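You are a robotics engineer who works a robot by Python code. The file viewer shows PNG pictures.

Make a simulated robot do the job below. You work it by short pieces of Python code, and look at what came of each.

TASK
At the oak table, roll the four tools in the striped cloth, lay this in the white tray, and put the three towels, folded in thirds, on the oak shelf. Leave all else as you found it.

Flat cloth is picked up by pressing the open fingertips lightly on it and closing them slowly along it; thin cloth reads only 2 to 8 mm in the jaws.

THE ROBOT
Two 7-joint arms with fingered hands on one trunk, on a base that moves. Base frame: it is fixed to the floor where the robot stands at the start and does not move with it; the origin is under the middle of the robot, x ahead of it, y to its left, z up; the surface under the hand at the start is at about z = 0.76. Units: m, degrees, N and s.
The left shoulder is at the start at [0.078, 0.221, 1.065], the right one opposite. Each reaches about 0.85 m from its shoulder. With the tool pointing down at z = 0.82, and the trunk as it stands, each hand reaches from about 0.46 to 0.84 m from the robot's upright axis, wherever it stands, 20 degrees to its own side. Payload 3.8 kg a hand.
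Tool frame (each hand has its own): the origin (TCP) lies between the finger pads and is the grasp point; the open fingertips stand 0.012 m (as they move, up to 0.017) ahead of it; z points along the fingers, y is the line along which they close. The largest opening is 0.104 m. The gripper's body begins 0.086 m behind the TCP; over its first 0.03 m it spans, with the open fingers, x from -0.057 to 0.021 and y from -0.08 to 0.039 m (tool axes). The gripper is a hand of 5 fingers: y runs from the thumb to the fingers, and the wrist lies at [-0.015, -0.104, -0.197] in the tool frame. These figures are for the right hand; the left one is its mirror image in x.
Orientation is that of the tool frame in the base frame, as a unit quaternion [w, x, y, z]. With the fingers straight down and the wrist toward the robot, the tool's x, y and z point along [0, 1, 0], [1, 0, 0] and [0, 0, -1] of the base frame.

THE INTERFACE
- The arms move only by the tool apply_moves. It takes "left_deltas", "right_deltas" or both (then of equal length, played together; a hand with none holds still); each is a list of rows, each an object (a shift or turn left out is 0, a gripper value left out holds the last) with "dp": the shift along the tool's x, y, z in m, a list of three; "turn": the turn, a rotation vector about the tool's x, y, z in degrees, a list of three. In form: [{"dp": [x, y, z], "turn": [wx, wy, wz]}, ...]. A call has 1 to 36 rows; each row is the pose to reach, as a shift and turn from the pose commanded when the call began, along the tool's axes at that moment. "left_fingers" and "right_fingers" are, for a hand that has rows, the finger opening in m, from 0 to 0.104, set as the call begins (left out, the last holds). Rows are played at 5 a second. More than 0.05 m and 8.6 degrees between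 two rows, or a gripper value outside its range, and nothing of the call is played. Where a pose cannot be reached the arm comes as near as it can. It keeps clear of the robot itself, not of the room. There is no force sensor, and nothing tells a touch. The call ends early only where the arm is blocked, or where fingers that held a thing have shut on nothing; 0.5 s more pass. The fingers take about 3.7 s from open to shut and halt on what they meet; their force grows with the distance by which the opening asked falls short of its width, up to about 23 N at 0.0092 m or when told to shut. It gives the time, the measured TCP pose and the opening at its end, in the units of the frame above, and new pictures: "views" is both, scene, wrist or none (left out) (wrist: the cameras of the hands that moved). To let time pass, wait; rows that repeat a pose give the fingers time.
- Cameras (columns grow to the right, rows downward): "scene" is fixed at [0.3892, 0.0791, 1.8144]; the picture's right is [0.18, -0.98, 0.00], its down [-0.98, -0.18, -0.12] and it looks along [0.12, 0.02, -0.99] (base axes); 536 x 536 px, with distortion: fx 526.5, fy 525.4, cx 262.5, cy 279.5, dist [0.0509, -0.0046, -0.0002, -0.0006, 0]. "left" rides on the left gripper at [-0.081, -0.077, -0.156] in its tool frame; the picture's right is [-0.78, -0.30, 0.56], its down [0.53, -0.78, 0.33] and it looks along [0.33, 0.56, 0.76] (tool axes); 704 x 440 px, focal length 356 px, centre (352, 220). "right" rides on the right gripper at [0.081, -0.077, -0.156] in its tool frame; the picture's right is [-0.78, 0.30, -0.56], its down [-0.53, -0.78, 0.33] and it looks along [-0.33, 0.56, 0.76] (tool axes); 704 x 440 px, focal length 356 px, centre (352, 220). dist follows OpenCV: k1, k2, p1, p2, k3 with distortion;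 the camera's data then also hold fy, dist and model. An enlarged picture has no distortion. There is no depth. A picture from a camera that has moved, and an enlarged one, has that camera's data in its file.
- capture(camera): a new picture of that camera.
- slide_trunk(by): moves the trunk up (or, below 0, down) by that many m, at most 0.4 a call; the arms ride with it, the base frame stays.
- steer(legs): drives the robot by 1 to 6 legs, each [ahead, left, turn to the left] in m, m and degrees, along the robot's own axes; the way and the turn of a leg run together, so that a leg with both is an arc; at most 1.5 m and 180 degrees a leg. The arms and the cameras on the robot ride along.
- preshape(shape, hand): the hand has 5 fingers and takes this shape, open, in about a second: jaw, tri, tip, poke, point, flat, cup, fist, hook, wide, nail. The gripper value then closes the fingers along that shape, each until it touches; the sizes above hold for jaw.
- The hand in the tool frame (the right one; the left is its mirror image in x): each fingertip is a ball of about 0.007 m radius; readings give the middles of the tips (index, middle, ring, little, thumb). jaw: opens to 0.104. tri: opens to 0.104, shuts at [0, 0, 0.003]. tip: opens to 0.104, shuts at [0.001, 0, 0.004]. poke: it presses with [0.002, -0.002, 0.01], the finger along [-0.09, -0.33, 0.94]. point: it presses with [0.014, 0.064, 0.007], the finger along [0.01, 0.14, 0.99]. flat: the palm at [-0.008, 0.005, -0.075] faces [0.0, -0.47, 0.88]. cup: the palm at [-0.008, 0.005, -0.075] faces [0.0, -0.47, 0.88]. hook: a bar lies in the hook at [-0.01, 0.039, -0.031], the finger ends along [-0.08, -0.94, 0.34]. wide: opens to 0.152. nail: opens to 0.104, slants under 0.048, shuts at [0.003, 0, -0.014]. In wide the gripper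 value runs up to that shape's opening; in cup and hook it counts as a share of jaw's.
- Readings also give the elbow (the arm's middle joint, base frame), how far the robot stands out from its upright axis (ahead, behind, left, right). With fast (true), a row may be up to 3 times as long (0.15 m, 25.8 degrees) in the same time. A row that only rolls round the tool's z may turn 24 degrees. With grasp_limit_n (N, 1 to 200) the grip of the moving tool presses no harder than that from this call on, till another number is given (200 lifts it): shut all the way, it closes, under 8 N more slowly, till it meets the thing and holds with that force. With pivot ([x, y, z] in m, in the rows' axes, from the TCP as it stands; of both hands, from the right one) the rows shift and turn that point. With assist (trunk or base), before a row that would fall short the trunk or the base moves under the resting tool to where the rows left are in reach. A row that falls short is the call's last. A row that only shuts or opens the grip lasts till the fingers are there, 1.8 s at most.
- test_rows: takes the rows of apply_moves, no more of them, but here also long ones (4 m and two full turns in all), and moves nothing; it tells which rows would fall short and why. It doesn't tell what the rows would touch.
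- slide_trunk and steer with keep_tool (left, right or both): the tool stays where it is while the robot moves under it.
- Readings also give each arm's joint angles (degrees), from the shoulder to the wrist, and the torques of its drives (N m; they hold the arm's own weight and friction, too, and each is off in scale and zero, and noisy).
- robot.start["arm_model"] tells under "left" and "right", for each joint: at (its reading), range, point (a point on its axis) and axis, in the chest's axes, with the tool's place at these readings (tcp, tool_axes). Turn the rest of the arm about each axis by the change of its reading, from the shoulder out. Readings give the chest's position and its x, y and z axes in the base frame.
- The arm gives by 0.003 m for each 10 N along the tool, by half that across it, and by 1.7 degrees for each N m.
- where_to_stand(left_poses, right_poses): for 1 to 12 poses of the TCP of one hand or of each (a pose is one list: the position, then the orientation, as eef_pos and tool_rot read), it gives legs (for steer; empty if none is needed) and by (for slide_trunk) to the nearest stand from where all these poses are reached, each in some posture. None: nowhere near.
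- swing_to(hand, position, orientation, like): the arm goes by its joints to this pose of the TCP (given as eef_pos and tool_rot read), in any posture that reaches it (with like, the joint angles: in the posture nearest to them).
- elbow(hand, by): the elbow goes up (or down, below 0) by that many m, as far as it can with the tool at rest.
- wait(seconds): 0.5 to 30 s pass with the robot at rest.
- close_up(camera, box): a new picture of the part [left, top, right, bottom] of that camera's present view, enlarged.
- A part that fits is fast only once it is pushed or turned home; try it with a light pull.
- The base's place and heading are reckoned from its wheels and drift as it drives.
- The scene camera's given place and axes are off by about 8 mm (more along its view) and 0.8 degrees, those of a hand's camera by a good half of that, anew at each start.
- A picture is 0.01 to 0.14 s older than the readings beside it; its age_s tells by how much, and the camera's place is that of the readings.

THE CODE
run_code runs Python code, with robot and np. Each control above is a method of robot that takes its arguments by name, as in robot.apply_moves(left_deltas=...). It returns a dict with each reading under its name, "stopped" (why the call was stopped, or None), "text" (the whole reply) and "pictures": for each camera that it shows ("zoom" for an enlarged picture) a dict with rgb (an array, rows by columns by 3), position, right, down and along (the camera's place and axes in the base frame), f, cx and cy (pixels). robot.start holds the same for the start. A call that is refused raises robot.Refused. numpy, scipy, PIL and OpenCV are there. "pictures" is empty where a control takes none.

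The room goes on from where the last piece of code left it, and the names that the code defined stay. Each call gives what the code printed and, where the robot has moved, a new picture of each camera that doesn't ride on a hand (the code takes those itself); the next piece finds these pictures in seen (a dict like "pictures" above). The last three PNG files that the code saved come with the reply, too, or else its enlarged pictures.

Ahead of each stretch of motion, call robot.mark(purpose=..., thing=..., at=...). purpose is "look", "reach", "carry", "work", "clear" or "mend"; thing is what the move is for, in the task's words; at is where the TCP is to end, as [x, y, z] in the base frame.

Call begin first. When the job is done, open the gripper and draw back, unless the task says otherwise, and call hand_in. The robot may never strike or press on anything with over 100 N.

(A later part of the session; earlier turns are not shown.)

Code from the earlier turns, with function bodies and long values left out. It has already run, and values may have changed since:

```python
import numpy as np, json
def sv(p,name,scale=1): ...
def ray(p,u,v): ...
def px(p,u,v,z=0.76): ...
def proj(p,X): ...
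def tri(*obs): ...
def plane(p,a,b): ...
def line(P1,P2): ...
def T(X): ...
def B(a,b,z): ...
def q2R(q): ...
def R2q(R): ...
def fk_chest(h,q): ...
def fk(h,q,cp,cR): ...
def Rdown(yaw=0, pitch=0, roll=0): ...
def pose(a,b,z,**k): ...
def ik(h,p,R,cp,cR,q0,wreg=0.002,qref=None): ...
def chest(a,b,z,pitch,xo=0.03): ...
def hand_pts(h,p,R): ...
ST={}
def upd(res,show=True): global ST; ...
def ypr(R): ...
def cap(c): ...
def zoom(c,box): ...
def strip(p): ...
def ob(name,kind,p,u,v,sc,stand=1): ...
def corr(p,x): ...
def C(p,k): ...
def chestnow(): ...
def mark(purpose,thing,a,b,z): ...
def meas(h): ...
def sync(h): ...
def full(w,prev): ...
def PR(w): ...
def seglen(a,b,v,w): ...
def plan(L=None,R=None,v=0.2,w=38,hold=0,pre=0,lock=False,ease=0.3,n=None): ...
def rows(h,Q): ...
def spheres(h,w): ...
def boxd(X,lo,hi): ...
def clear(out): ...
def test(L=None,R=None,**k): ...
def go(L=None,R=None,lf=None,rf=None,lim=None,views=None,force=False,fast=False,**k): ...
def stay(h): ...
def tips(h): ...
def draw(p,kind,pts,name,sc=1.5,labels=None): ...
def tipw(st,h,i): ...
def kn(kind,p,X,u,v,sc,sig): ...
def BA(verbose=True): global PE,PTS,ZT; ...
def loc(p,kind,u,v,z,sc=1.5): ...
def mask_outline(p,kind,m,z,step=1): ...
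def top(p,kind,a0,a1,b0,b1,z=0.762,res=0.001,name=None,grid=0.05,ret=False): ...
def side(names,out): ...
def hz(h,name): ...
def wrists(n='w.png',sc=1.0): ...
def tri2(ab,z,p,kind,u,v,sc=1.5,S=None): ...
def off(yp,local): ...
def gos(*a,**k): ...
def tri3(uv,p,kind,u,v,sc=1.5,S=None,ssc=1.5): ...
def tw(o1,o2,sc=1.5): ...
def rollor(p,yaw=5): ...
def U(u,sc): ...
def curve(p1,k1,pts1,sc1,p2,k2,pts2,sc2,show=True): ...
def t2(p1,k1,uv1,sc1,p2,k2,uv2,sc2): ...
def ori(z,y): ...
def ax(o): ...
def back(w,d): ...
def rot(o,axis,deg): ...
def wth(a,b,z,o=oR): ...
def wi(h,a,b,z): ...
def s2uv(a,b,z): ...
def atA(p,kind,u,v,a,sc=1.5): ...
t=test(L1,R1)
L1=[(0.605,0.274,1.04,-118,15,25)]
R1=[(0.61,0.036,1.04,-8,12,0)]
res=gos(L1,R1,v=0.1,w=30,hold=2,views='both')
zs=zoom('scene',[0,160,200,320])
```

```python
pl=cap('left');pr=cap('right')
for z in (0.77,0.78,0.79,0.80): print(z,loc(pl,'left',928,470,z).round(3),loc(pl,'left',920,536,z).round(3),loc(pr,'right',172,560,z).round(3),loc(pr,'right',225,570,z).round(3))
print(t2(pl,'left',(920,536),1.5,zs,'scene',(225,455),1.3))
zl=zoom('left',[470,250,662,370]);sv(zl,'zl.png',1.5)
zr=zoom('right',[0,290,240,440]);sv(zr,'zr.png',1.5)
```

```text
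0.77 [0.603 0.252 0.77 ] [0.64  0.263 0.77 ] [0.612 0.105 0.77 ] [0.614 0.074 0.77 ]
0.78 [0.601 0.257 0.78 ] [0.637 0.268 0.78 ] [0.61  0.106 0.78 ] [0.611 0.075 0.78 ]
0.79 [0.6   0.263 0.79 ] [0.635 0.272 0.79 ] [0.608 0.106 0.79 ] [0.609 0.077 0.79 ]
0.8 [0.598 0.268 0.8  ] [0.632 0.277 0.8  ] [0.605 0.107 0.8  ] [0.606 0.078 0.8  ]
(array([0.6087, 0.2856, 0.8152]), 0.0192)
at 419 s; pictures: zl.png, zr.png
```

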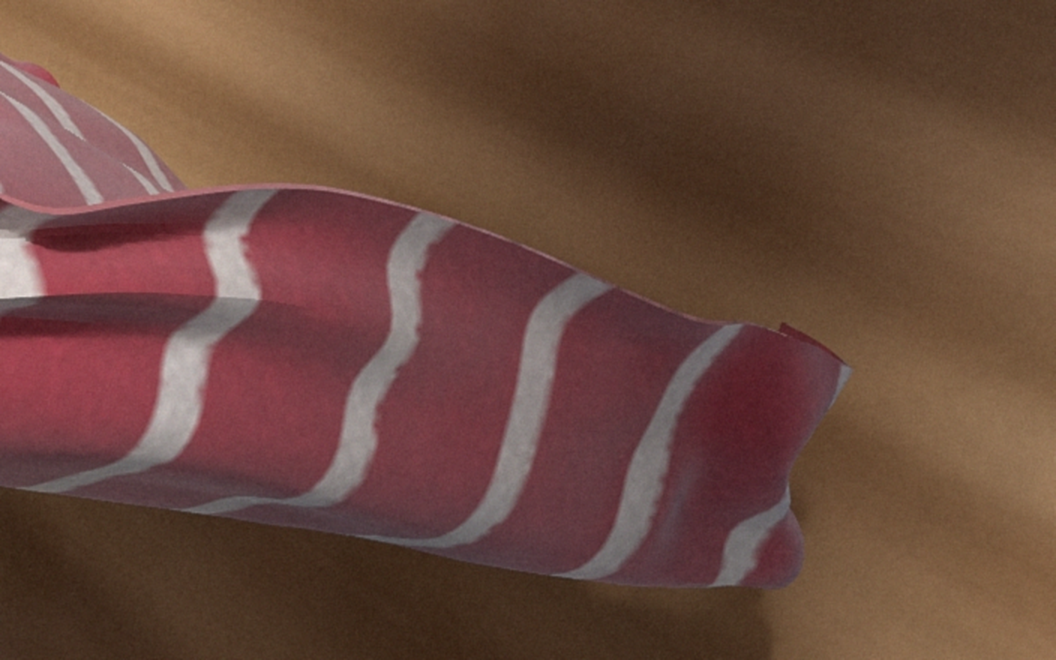

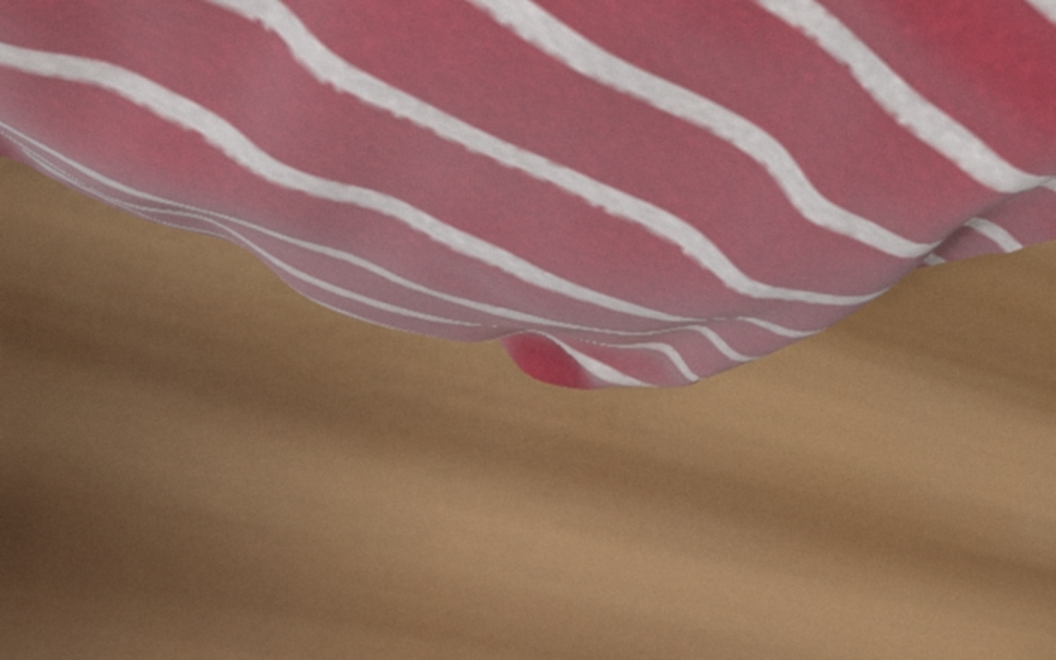

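```python
L1=[(0.61,0.298,1.035,-118,15,25),(0.608,0.278,0.995),(0.575,0.268,0.945),(0.50,0.268,0.868,-116,14,24),(0.42,0.268,0.803,-112,12,22),(0.365,0.268,0.786,-110,10,20)]
R1=[(0.615,0.059,1.035,-8,12,0),(0.613,0.039,0.995),(0.578,0.029,0.945),(0.50,0.029,0.868,-4,10,0),(0.42,0.029,0.802,2,6,0),(0.365,0.029,0.782,6,3,0)]
t=test(L1,R1,lock=True)
mark('work','striped cloth',0.365,0.268,0.786)
if 'every row' in t['text']:
    res=gos(L1,R1,lock=True,v=0.11,hold=1,views='both')
    sv(res['pictures']['left'],'l.png',1.5);sv(res['pictures']['right'],'r.png',1.5)
    zs=zoom('scene',[30,190,270,430]);sv(zs,'zs.png',1.5)
```

```text
12 rows {'shelf': 0.013, 'wall': 0.238, 'hands': 0.104}
every row is in reach
left fingertips at the last pose, as now bent (base frame): [[0.238, 0.378, 0.782], [0.254, 0.38, 0.787], [0.268, 0.385, 0.797], [0.278, 0.382, 0.815], [0.246, 0.387, 0.783]]
right fingertips at the last pose, as now bent (base frame): [[0.333, 0.165, 0.777], [0.335, 0.15, 0.778], [0.343, 0.134, 0.782], [0.35, 0.12, 0.794], [0.328, 0.156, 0.778]]
  l t=423.7 rows 21 [0.3641 0.268  0.7867] [-110.3   10.2   20.3] err [-0.9 -0.   0.7] gap 0.0 elb [0.09 0.51 1.1 ]
  r t=423.7 rows 21 [0.3658 0.0284 0.7819] [ 6.   3.2 -0. ] err [ 0.8 -0.6 -0.1] gap 0.0 elb [ 0.3  -0.32  0.98]
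at 424 s; pictures: scene, l.png, r.png, zs.png
```

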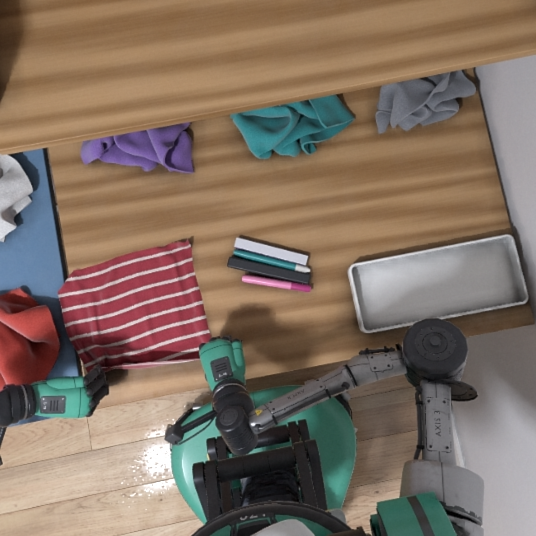

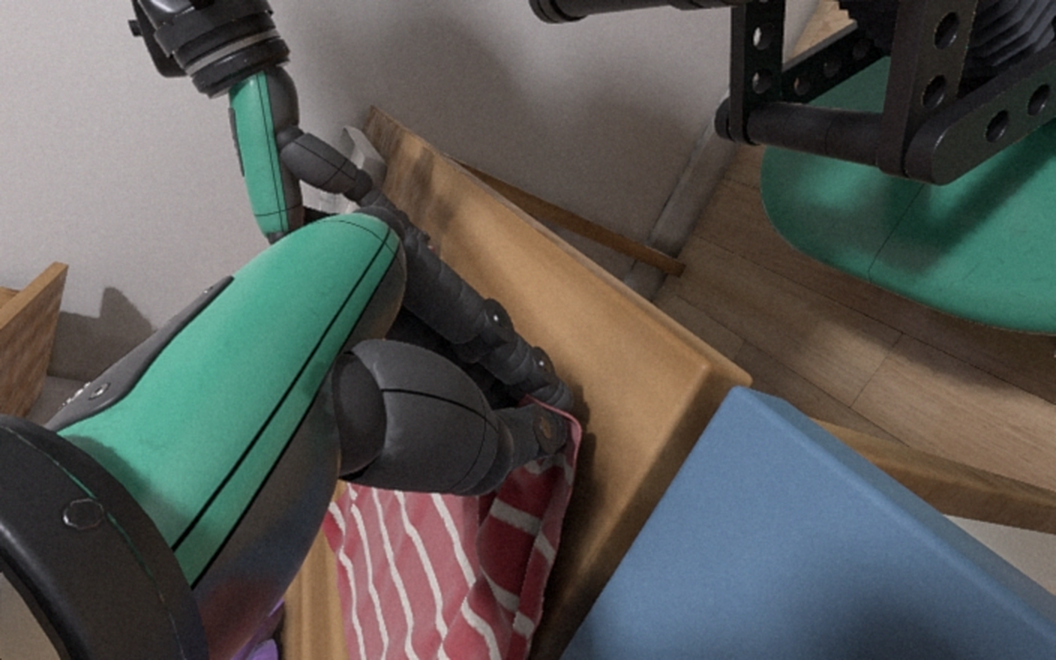

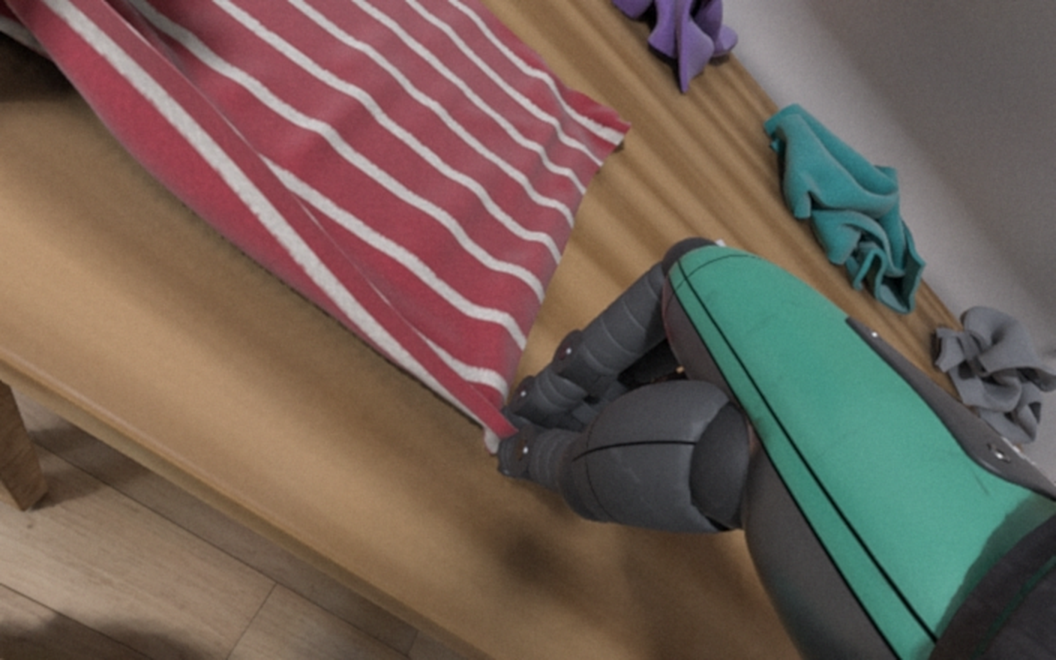

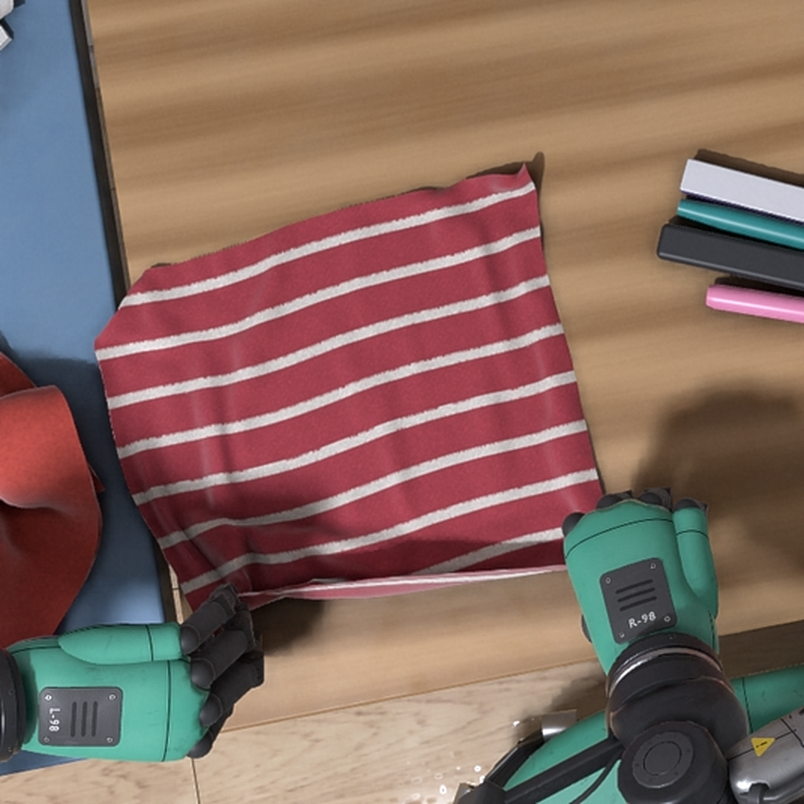

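```python
top(zs,'scene',0.30,0.68,-0.08,0.36,z=0.763,res=0.0005,name='t.png',grid=0.02)
```

```text
at 424 s; pictures: t.png
```

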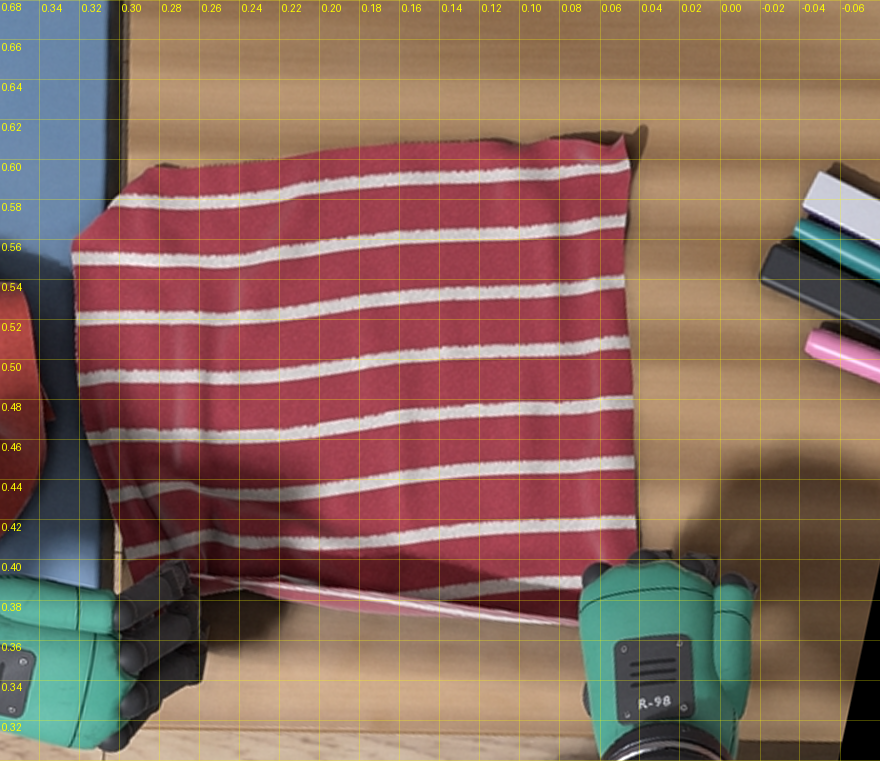

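```python
L1=[(0.333,0.240,0.781,-116,10,14)];R1=[(0.345,0.002,0.776,6,2,0)]
L2=[(0.325,0.238,0.795),(0.33,0.24,0.86,-100,5,10)];R2=[(0.338,-0.004,0.79),(0.37,-0.04,0.86,15,0,0)]
t=test(L1+L2,R1+R2,lock=True)
if 'every row' in t['text']:
    gos(L1,R1,v=0.06)
    mark('clear','striped cloth',0.33,0.24,0.86)
    gos(stay('left'),stay('right'),lf=0.03,rf=0.03,n=1)
    res=gos(L2,R2,lock=True,v=0.1,views='both')
    sv(res['pictures']['right'],'r.png',1.5)
    zs=zoom('scene',[30,190,270,430]);sv(zs,'zs.png',1.5)
    top(zs,'scene',0.30,0.68,-0.08,0.36,z=0.763,res=0.0005,name='t.png',grid=0.02)
```

```text
7 rows {'shelf': 0.277, 'wall': 0.473, 'hands': 0.115}
every row is in reach
left fingertips at the last pose, as now bent (base frame): [[0.215, 0.338, 0.857], [0.231, 0.344, 0.858], [0.245, 0.35, 0.867], [0.259, 0.35, 0.882], [0.22, 0.349, 0.857]]
right fingertips at the last pose, as now bent (base frame): [[0.361, 0.103, 0.855], [0.366, 0.088, 0.856], [0.376, 0.074, 0.86], [0.386, 0.062, 0.872], [0.358, 0.094, 0.856]]
  l t=425.2 rows 6 [0.3319 0.2401 0.7815] [-116.2    9.8   14. ] err [-1.1  0.1  0.5] gap 0.0 elb [0.11 0.51 1.11]
  r t=425.2 rows 6 [0.3452 0.0013 0.7752] [ 5.9  2.2 -0.1] err [ 0.2 -0.7 -0.8] gap 0.0 elb [ 0.29 -0.35  0.98]
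  l t=426.6 rows 1 [0.3321 0.2404 0.7818] [-116.1    9.9   14.1] err [-0.9  0.4  0.8] gap 0.0304 elb [0.11 0.51 1.11]
  r t=426.6 rows 1 [0.3452 0.0016 0.7753] [ 5.9  2.1 -0.1] err [ 0.2 -0.4 -0.7] gap 0.0292 elb [ 0.29 -0.35  0.98]
  l t=428.5 rows 7 [0.3286 0.2399 0.8609] [-100.1    5.1   10. ] err [-1.4 -0.1  0.9] gap 0.0304 elb [0.04 0.51 1.06]
  r t=428.5 rows 7 [ 0.3704 -0.0409  0.86  ] [15.2  0.3 -0.1] err [ 0.4 -0.9  0. ] gap 0.0292 elb [ 0.27 -0.41  1.04]
at 428 s; pictures: scene, r.png, zs.png, t.png
```

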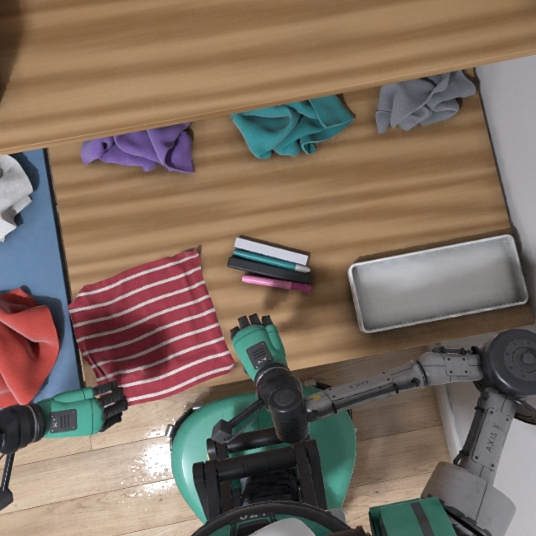

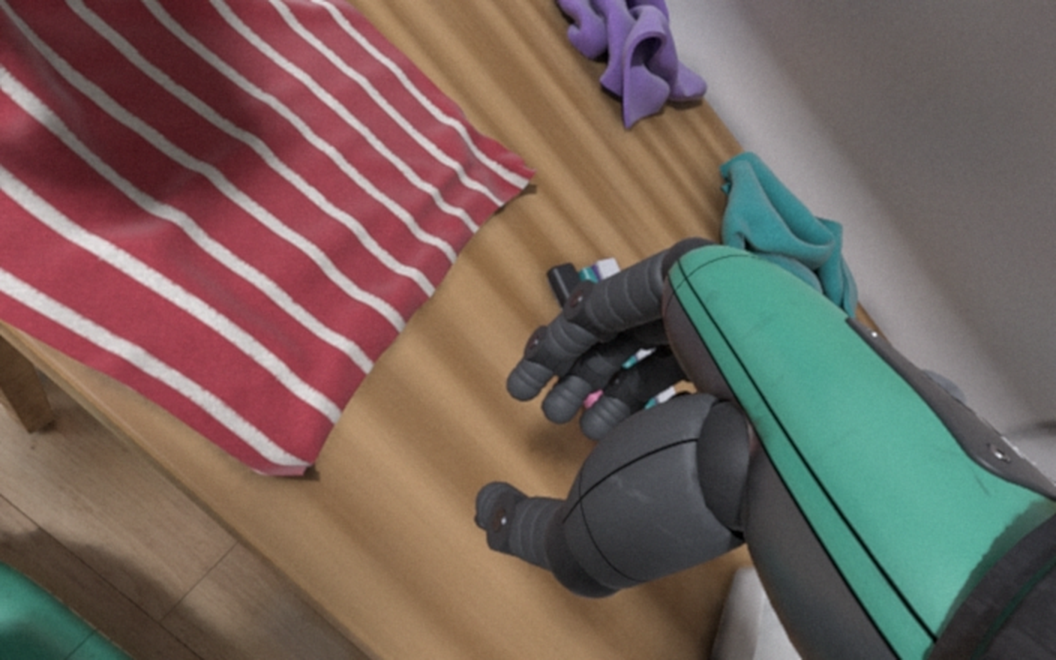

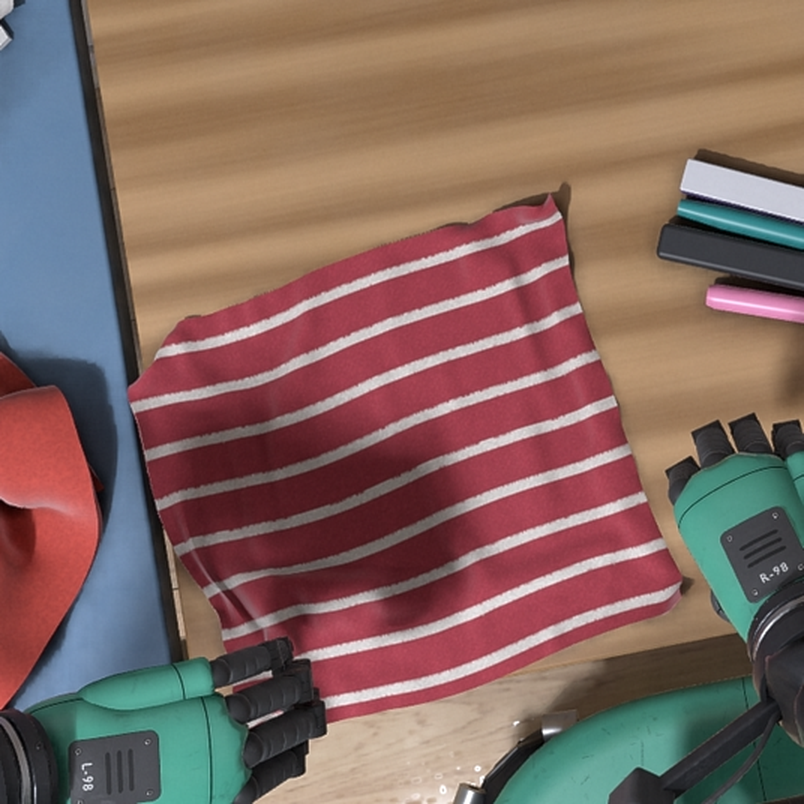

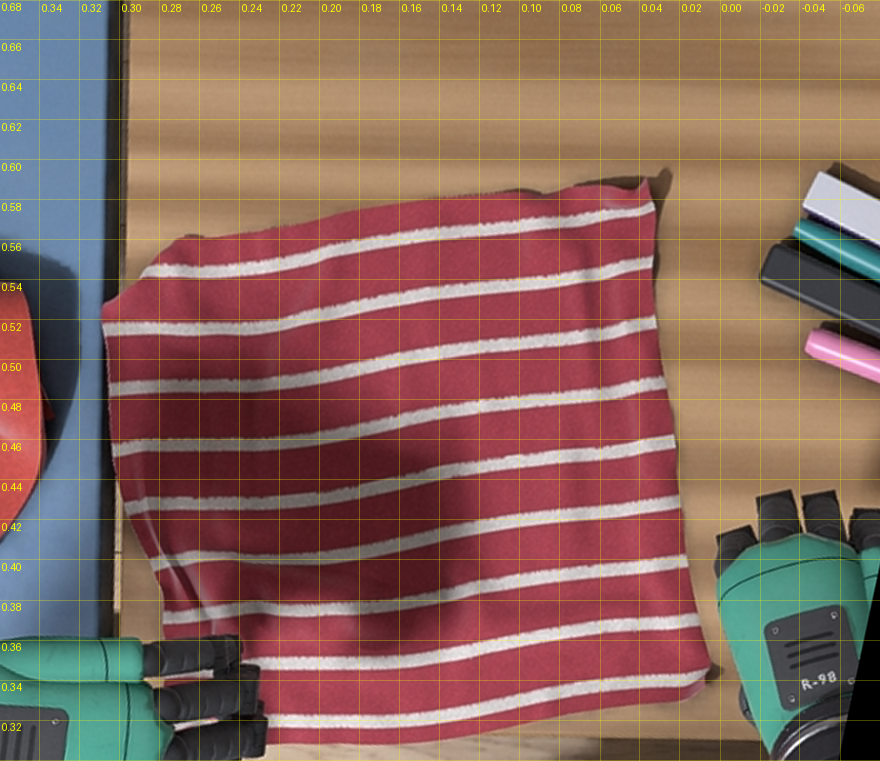

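```python
zt=zoom('scene',[215,210,325,320]);sv(zt,'zs.png',1.5)
top(zt,'scene',0.43,0.61,-0.21,0.0,z=0.771,res=0.0002,name='t.png',grid=0.01)
```

```text
at 428 s; pictures: zs.png, t.png
```

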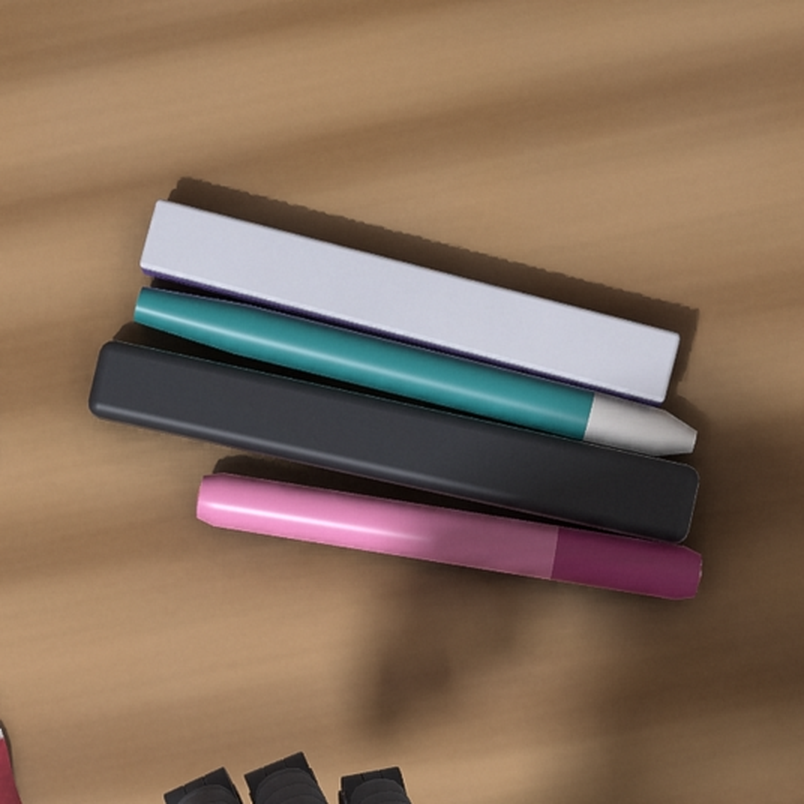

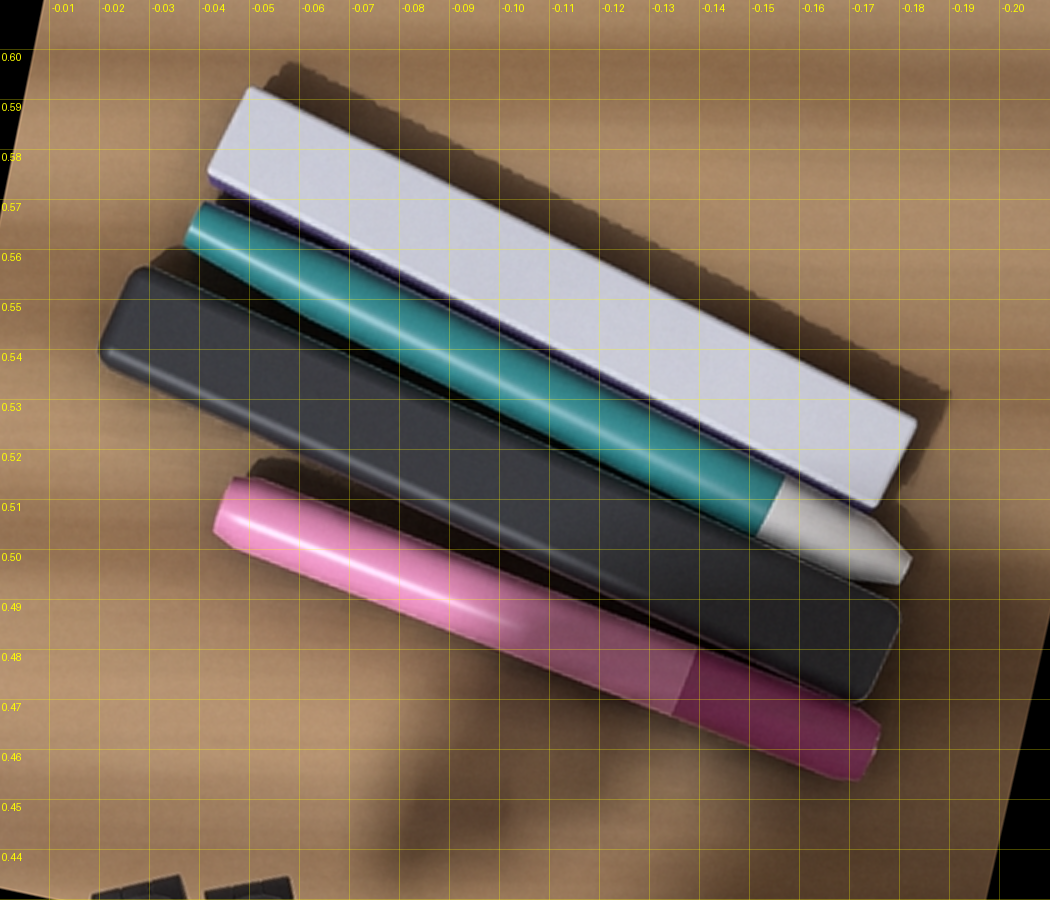

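```python
R1=[(0.45,-0.095,0.83,-12,0,0),(0.4675,-0.109,0.792,-20,-0.3,0)]
L1=[(0.47,0.255,0.88,-85,0,0)]
t=test(L1,R1)
mark('reach','pink pen',0.472,-0.111,0.7725)
if 'every row' in t['text']:
    res=gos(L1,R1,rf=0.032,lf=0.046,v=0.15)
    zr=zoom('right',[240,170,480,320]);sv(zr,'zr.png',1.5)
    pl=cap('left');sv(pl,'l.png',1.5)
    print(tips('right'))
    top(cap('right'),'right',0.45,0.60,-0.14,0.0,z=0.772,res=0.0002,name='t.png',grid=0.01)
```

```text
7 rows {'shelf': 0.169, 'wall': 0.387, 'hands': 0.156}
every row is in reach
left fingertips at the last pose, as now bent (base frame): [[0.349, 0.385, 0.878], [0.364, 0.392, 0.878], [0.38, 0.4, 0.882], [0.394, 0.404, 0.894], [0.335, 0.428, 0.879]]
right fingertips at the last pose, as now bent (base frame): [[0.498, 0.074, 0.788], [0.498, 0.057, 0.788], [0.499, 0.04, 0.793], [0.501, 0.025, 0.805], [0.453, 0.067, 0.79]]
  l t=430.5 rows 7 [0.4689 0.2541 0.8817] [-85.2   0.1   0.1] err [-1.1 -0.9  1.7] gap 0.0444 elb [0.18 0.48 1.17]
  r t=430.5 rows 7 [ 0.4681 -0.1102  0.7918] [-19.7  -0.   -0.3] err [ 0.6 -1.2 -0.2] gap 0.0316 elb [ 0.27 -0.4   1.02]
[[ 0.4914 -0.1123  0.7881]
 [ 0.4863 -0.1277  0.7875]
 [ 0.4802 -0.1443  0.7917]
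 [ 0.4774 -0.1591  0.8041]
 [ 0.4461 -0.1016  0.7898]]
at 430 s; pictures: scene, zr.png, l.png, t.png
```

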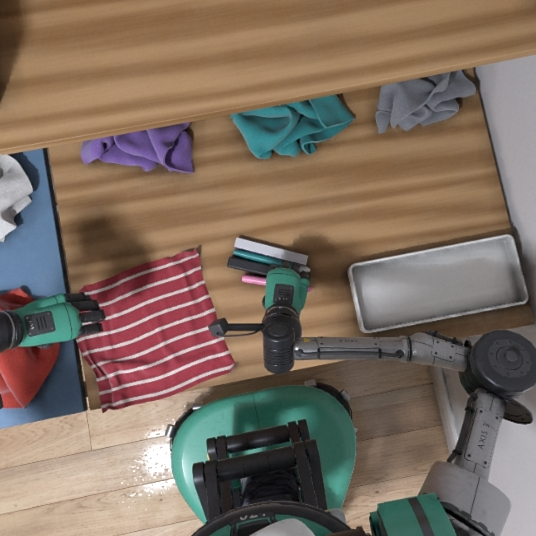

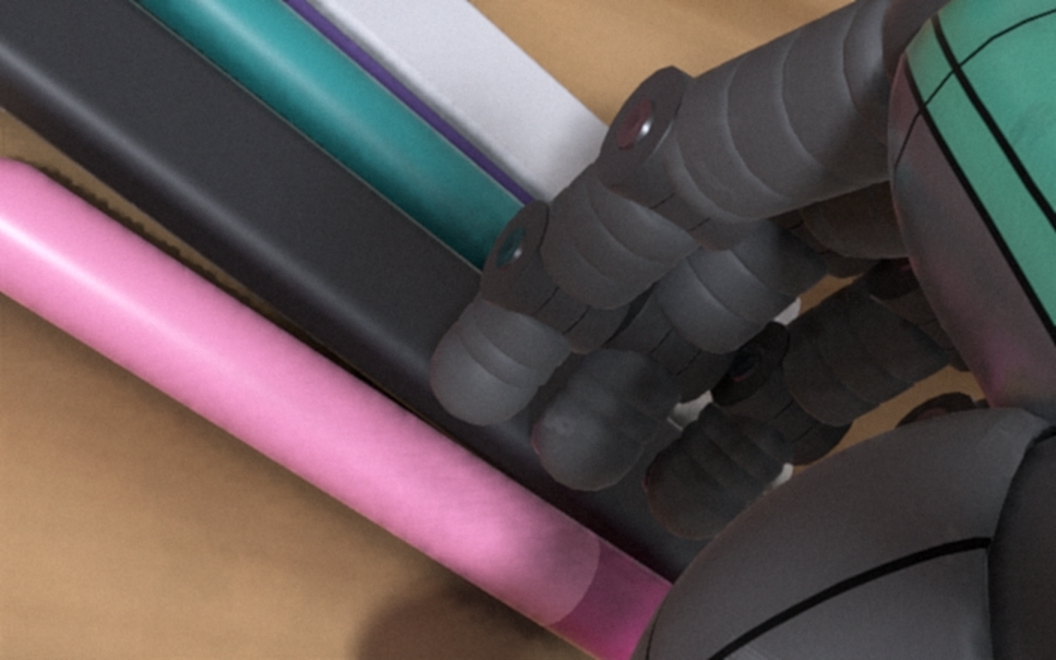

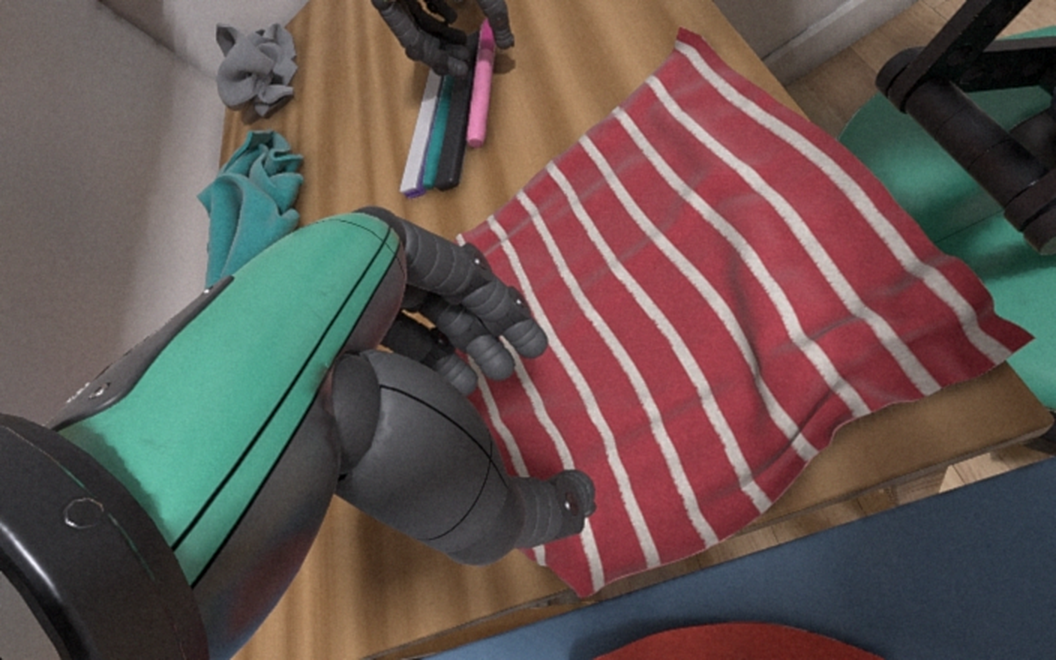

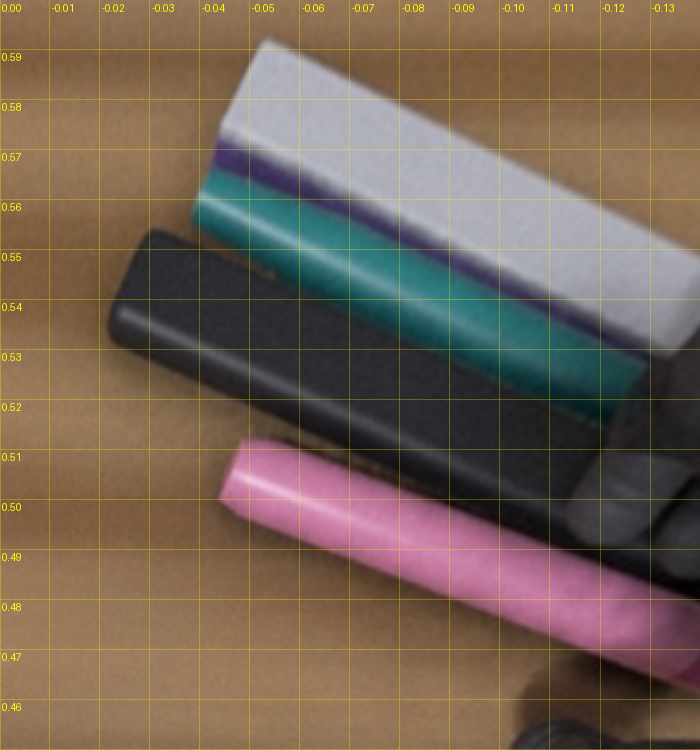

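```python
u=np.array([0.932,-0.362]);p0=np.array([0.4675,-0.109])
def P_(s,z): q=p0+s*u;return (q[0],q[1],z)
res=gos(None,[P_(0.003,0.783),P_(0.0,0.778),P_(-0.003,0.7725)],v=0.02)
zr=zoom('right',[200,170,480,345]);sv(zr,'zr0.png',1.5)
res=gos(None,stay('right'),rf=0.0,lim=8,n=3,hold=2)
zr=zoom('right',[200,170,480,345]);sv(zr,'zr.png',1.5)
zt=zoom('scene',[215,210,325,320])
top(zt,'scene',0.43,0.61,-0.21,0.0,z=0.771,res=0.0002,name='t.png',grid=0.01)
```

```text
r t=432.3 rows 7 [ 0.466  -0.1087  0.7761] [-19.7   0.4  -0.2] err [ 1.3 -0.8  3.6] gap 0.032 elb [ 0.27 -0.4   1.01]
  r t=435.1 rows 5 [ 0.4656 -0.1088  0.774 ] [-19.7   0.1  -0.2] err [ 0.9 -0.9  1.5] gap 0.012 elb [ 0.27 -0.4   1.01]
at 435 s; pictures: scene, zr0.png, zr.png, t.png
```

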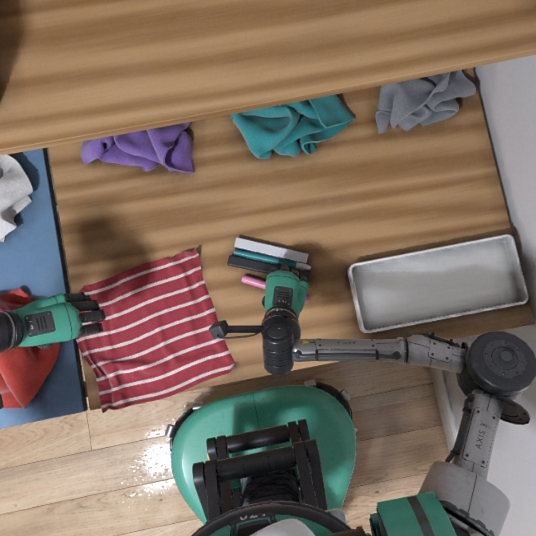

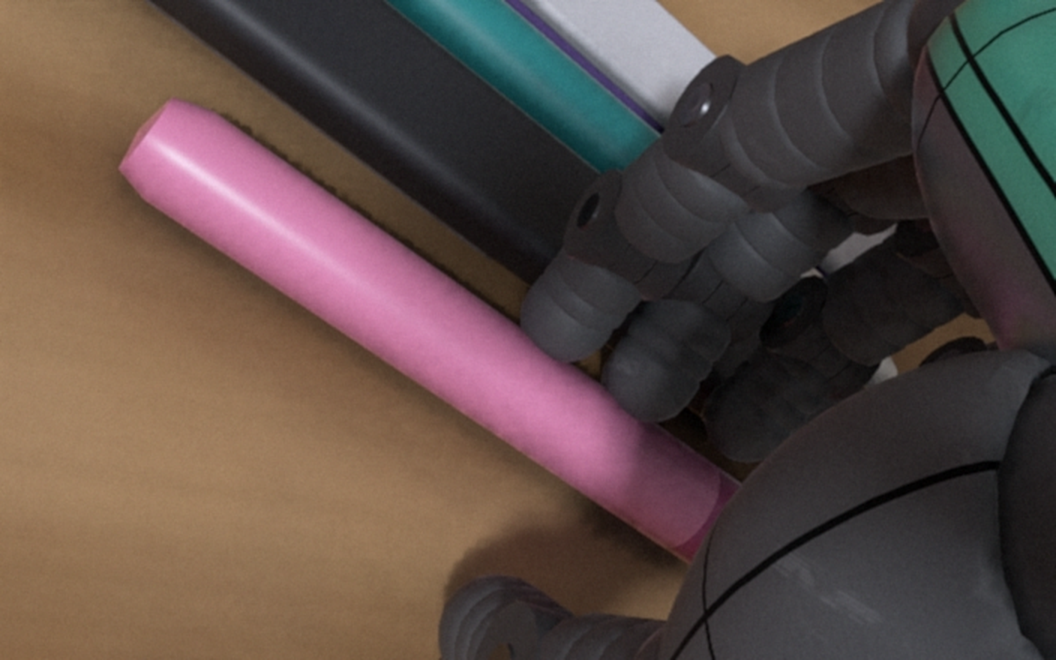

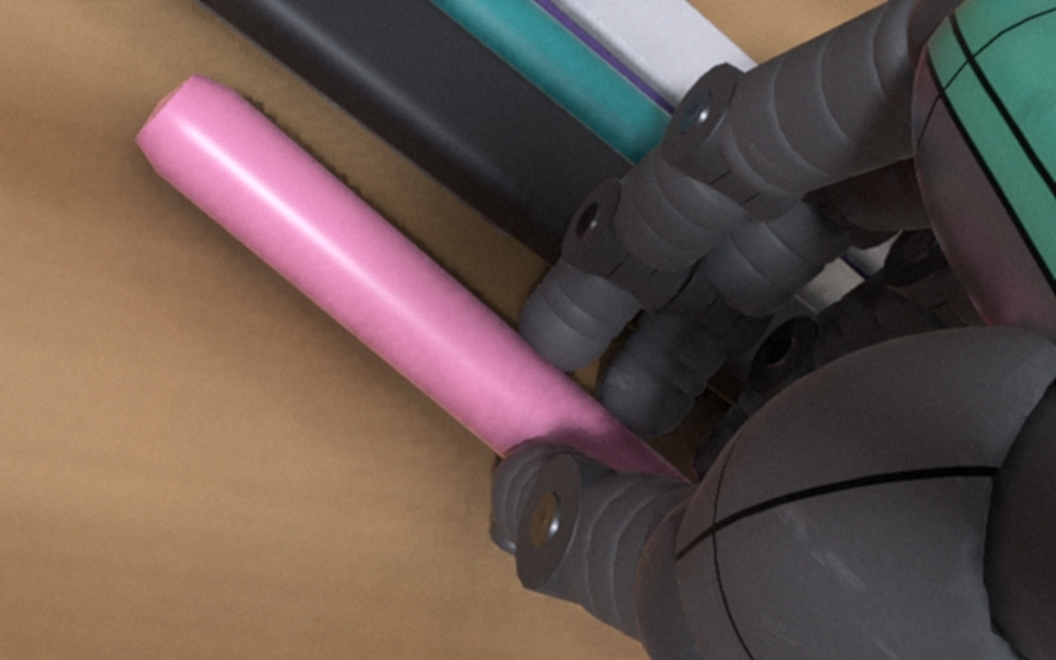

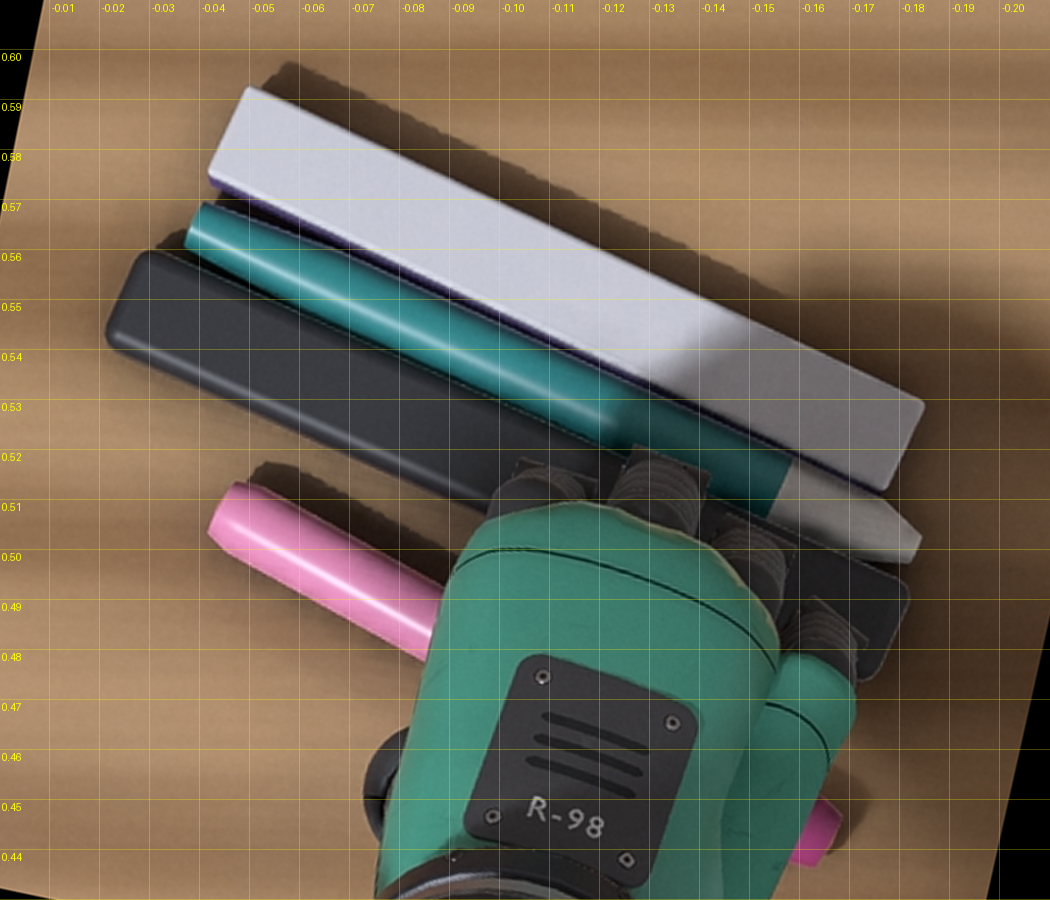

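```python
mark('carry','pink pen',0.52,-0.11,0.786)
res=gos(None,[(0.464,-0.108,0.785),(0.48,-0.108,0.798,-18,-0.3,0),(0.521,-0.109,0.794,-15.5,-0.3,0)],v=0.06)
zr=zoom('right',[200,170,480,345]);sv(zr,'zr.png',1.5)
zt=zoom('scene',[215,210,325,320])
top(zt,'scene',0.43,0.61,-0.21,0.0,z=0.786,res=0.0002,name='t.png',grid=0.01)
zl=zoom('left',[240,0,400,140]);sv(zl,'zl.png',1.5)
```

```text
r t=437.1 rows 8 [ 0.5217 -0.1095  0.7942] [-15.5   0.1  -0.1] err [ 0.7 -0.5  0.2] gap 0.012 elb [ 0.28 -0.39  1.02]
at 437 s; pictures: scene, zr.png, t.png, zl.png
```

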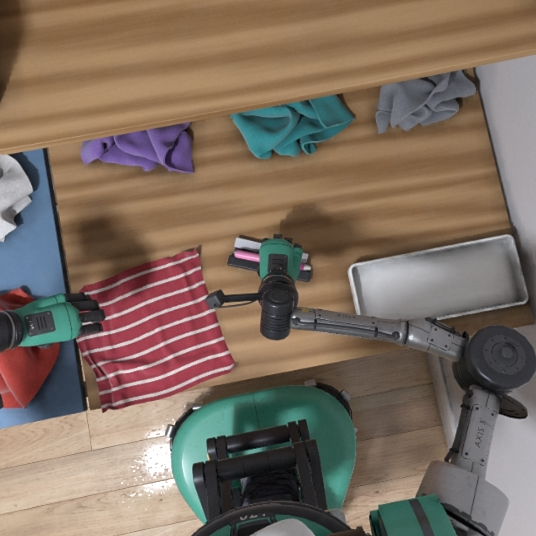

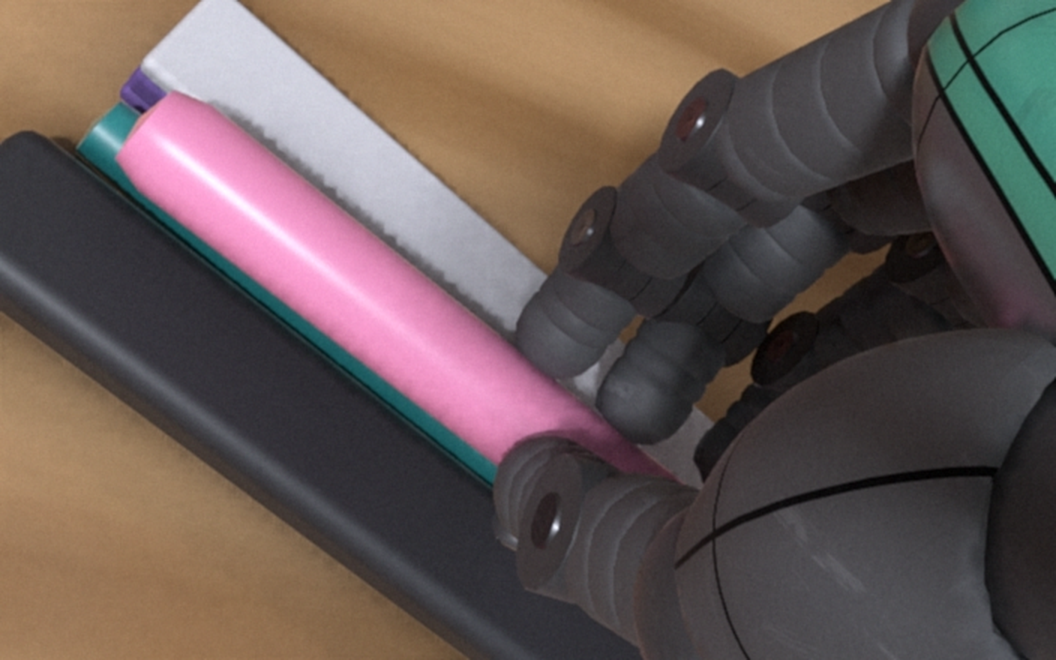

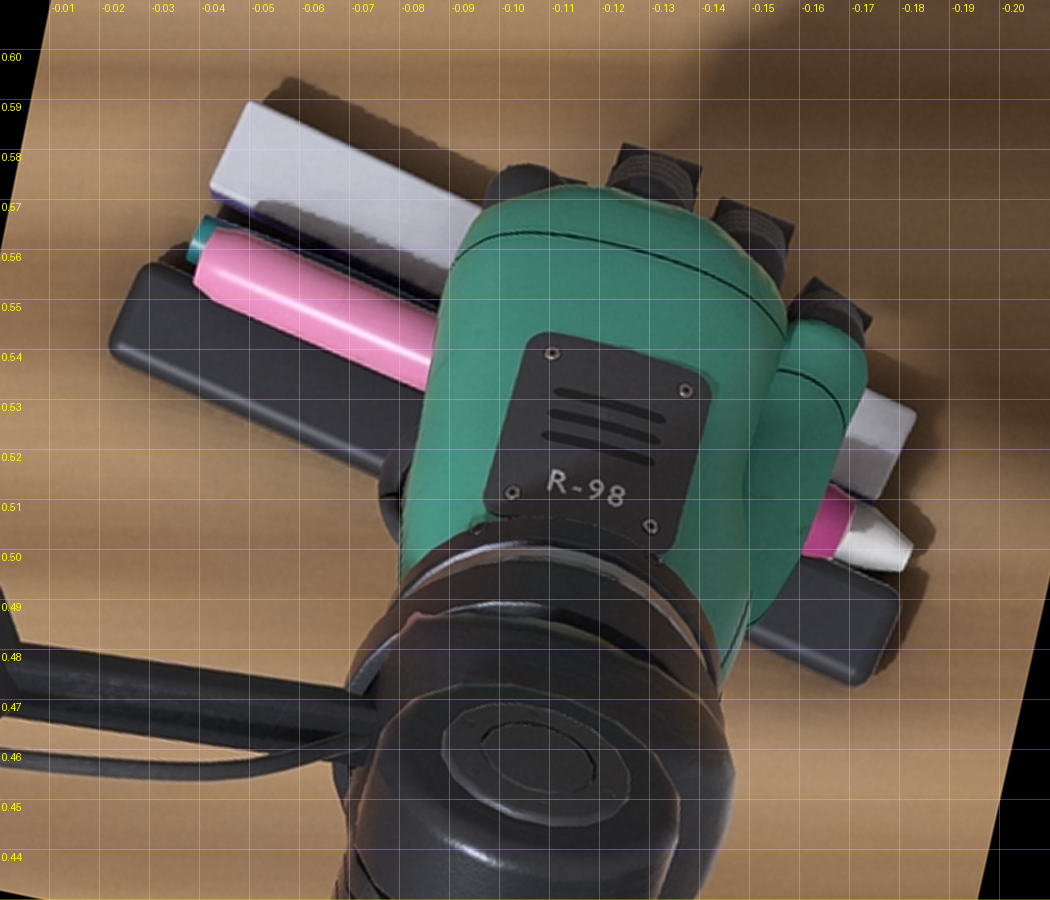

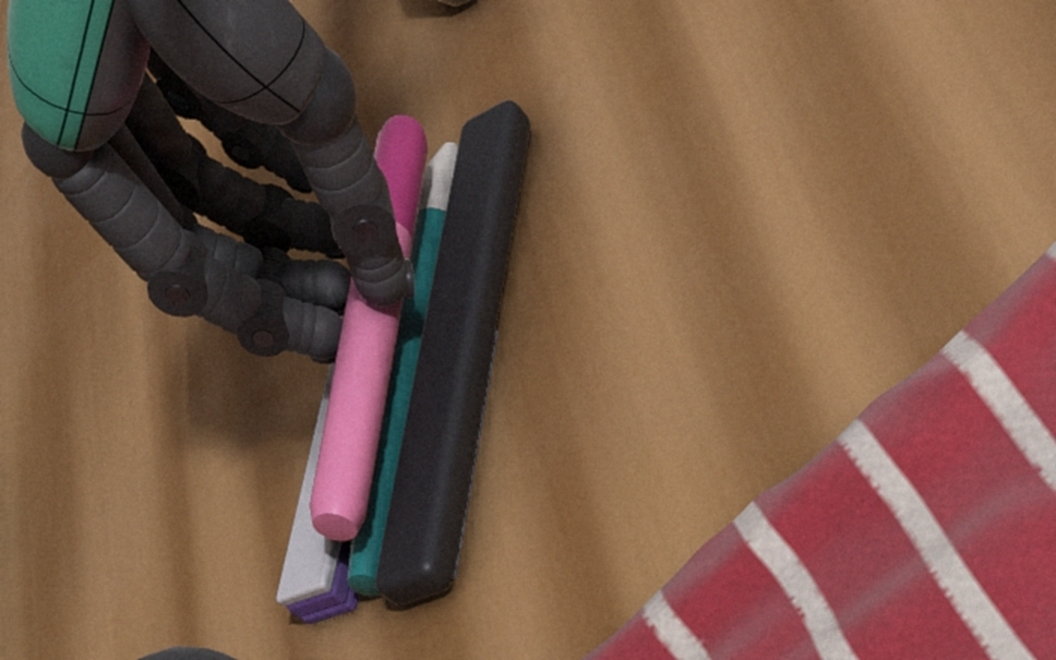

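```python
print(np.array(ST['right_fingertips']));print(tips('right'))
```

```text
[[ 0.006   0.0208  0.0038]
 [-0.0106  0.0185  0.0038]
 [-0.0283  0.0165  0.0003]
 [-0.043   0.0165 -0.0119]
 [-0.0004 -0.0029  0.0021]]
[[ 0.5434 -0.1093  0.7904]
 [ 0.5367 -0.1246  0.7904]
 [ 0.53   -0.1412  0.794 ]
 [ 0.5261 -0.1553  0.8062]
 [ 0.5188 -0.1091  0.7921]]
at 437 s; pictures: none, as the robot has not moved
```

```python
res=gos(None,[(0.5215,-0.109,0.7872,-16,-0.3,0)],v=0.02)
zl=zoom('left',[240,0,400,140]);sv(zl,'zl0.png',1.5)
res=gos(None,stay('right'),rf=0.045,n=1,hold=1)
zl=zoom('left',[240,0,400,140]);sv(zl,'zl.png',1.5)
zt=zoom('scene',[215,210,325,320])
top(zt,'scene',0.43,0.61,-0.21,0.0,z=0.777,res=0.0002,name='t.png',grid=0.01)
```

```text
r t=438.1 rows 4 [ 0.5229 -0.1092  0.7884] [-16.    0.2  -0.1] err [ 1.4 -0.2  1.2] gap 0.012 elb [ 0.28 -0.39  1.02]
  r t=439.9 rows 2 [ 0.5221 -0.1093  0.7876] [-16.    0.2  -0.1] err [ 0.6 -0.3  0.4] gap 0.044 elb [ 0.28 -0.39  1.02]
at 441 s; pictures: scene, zl0.png, zl.png, t.png
```

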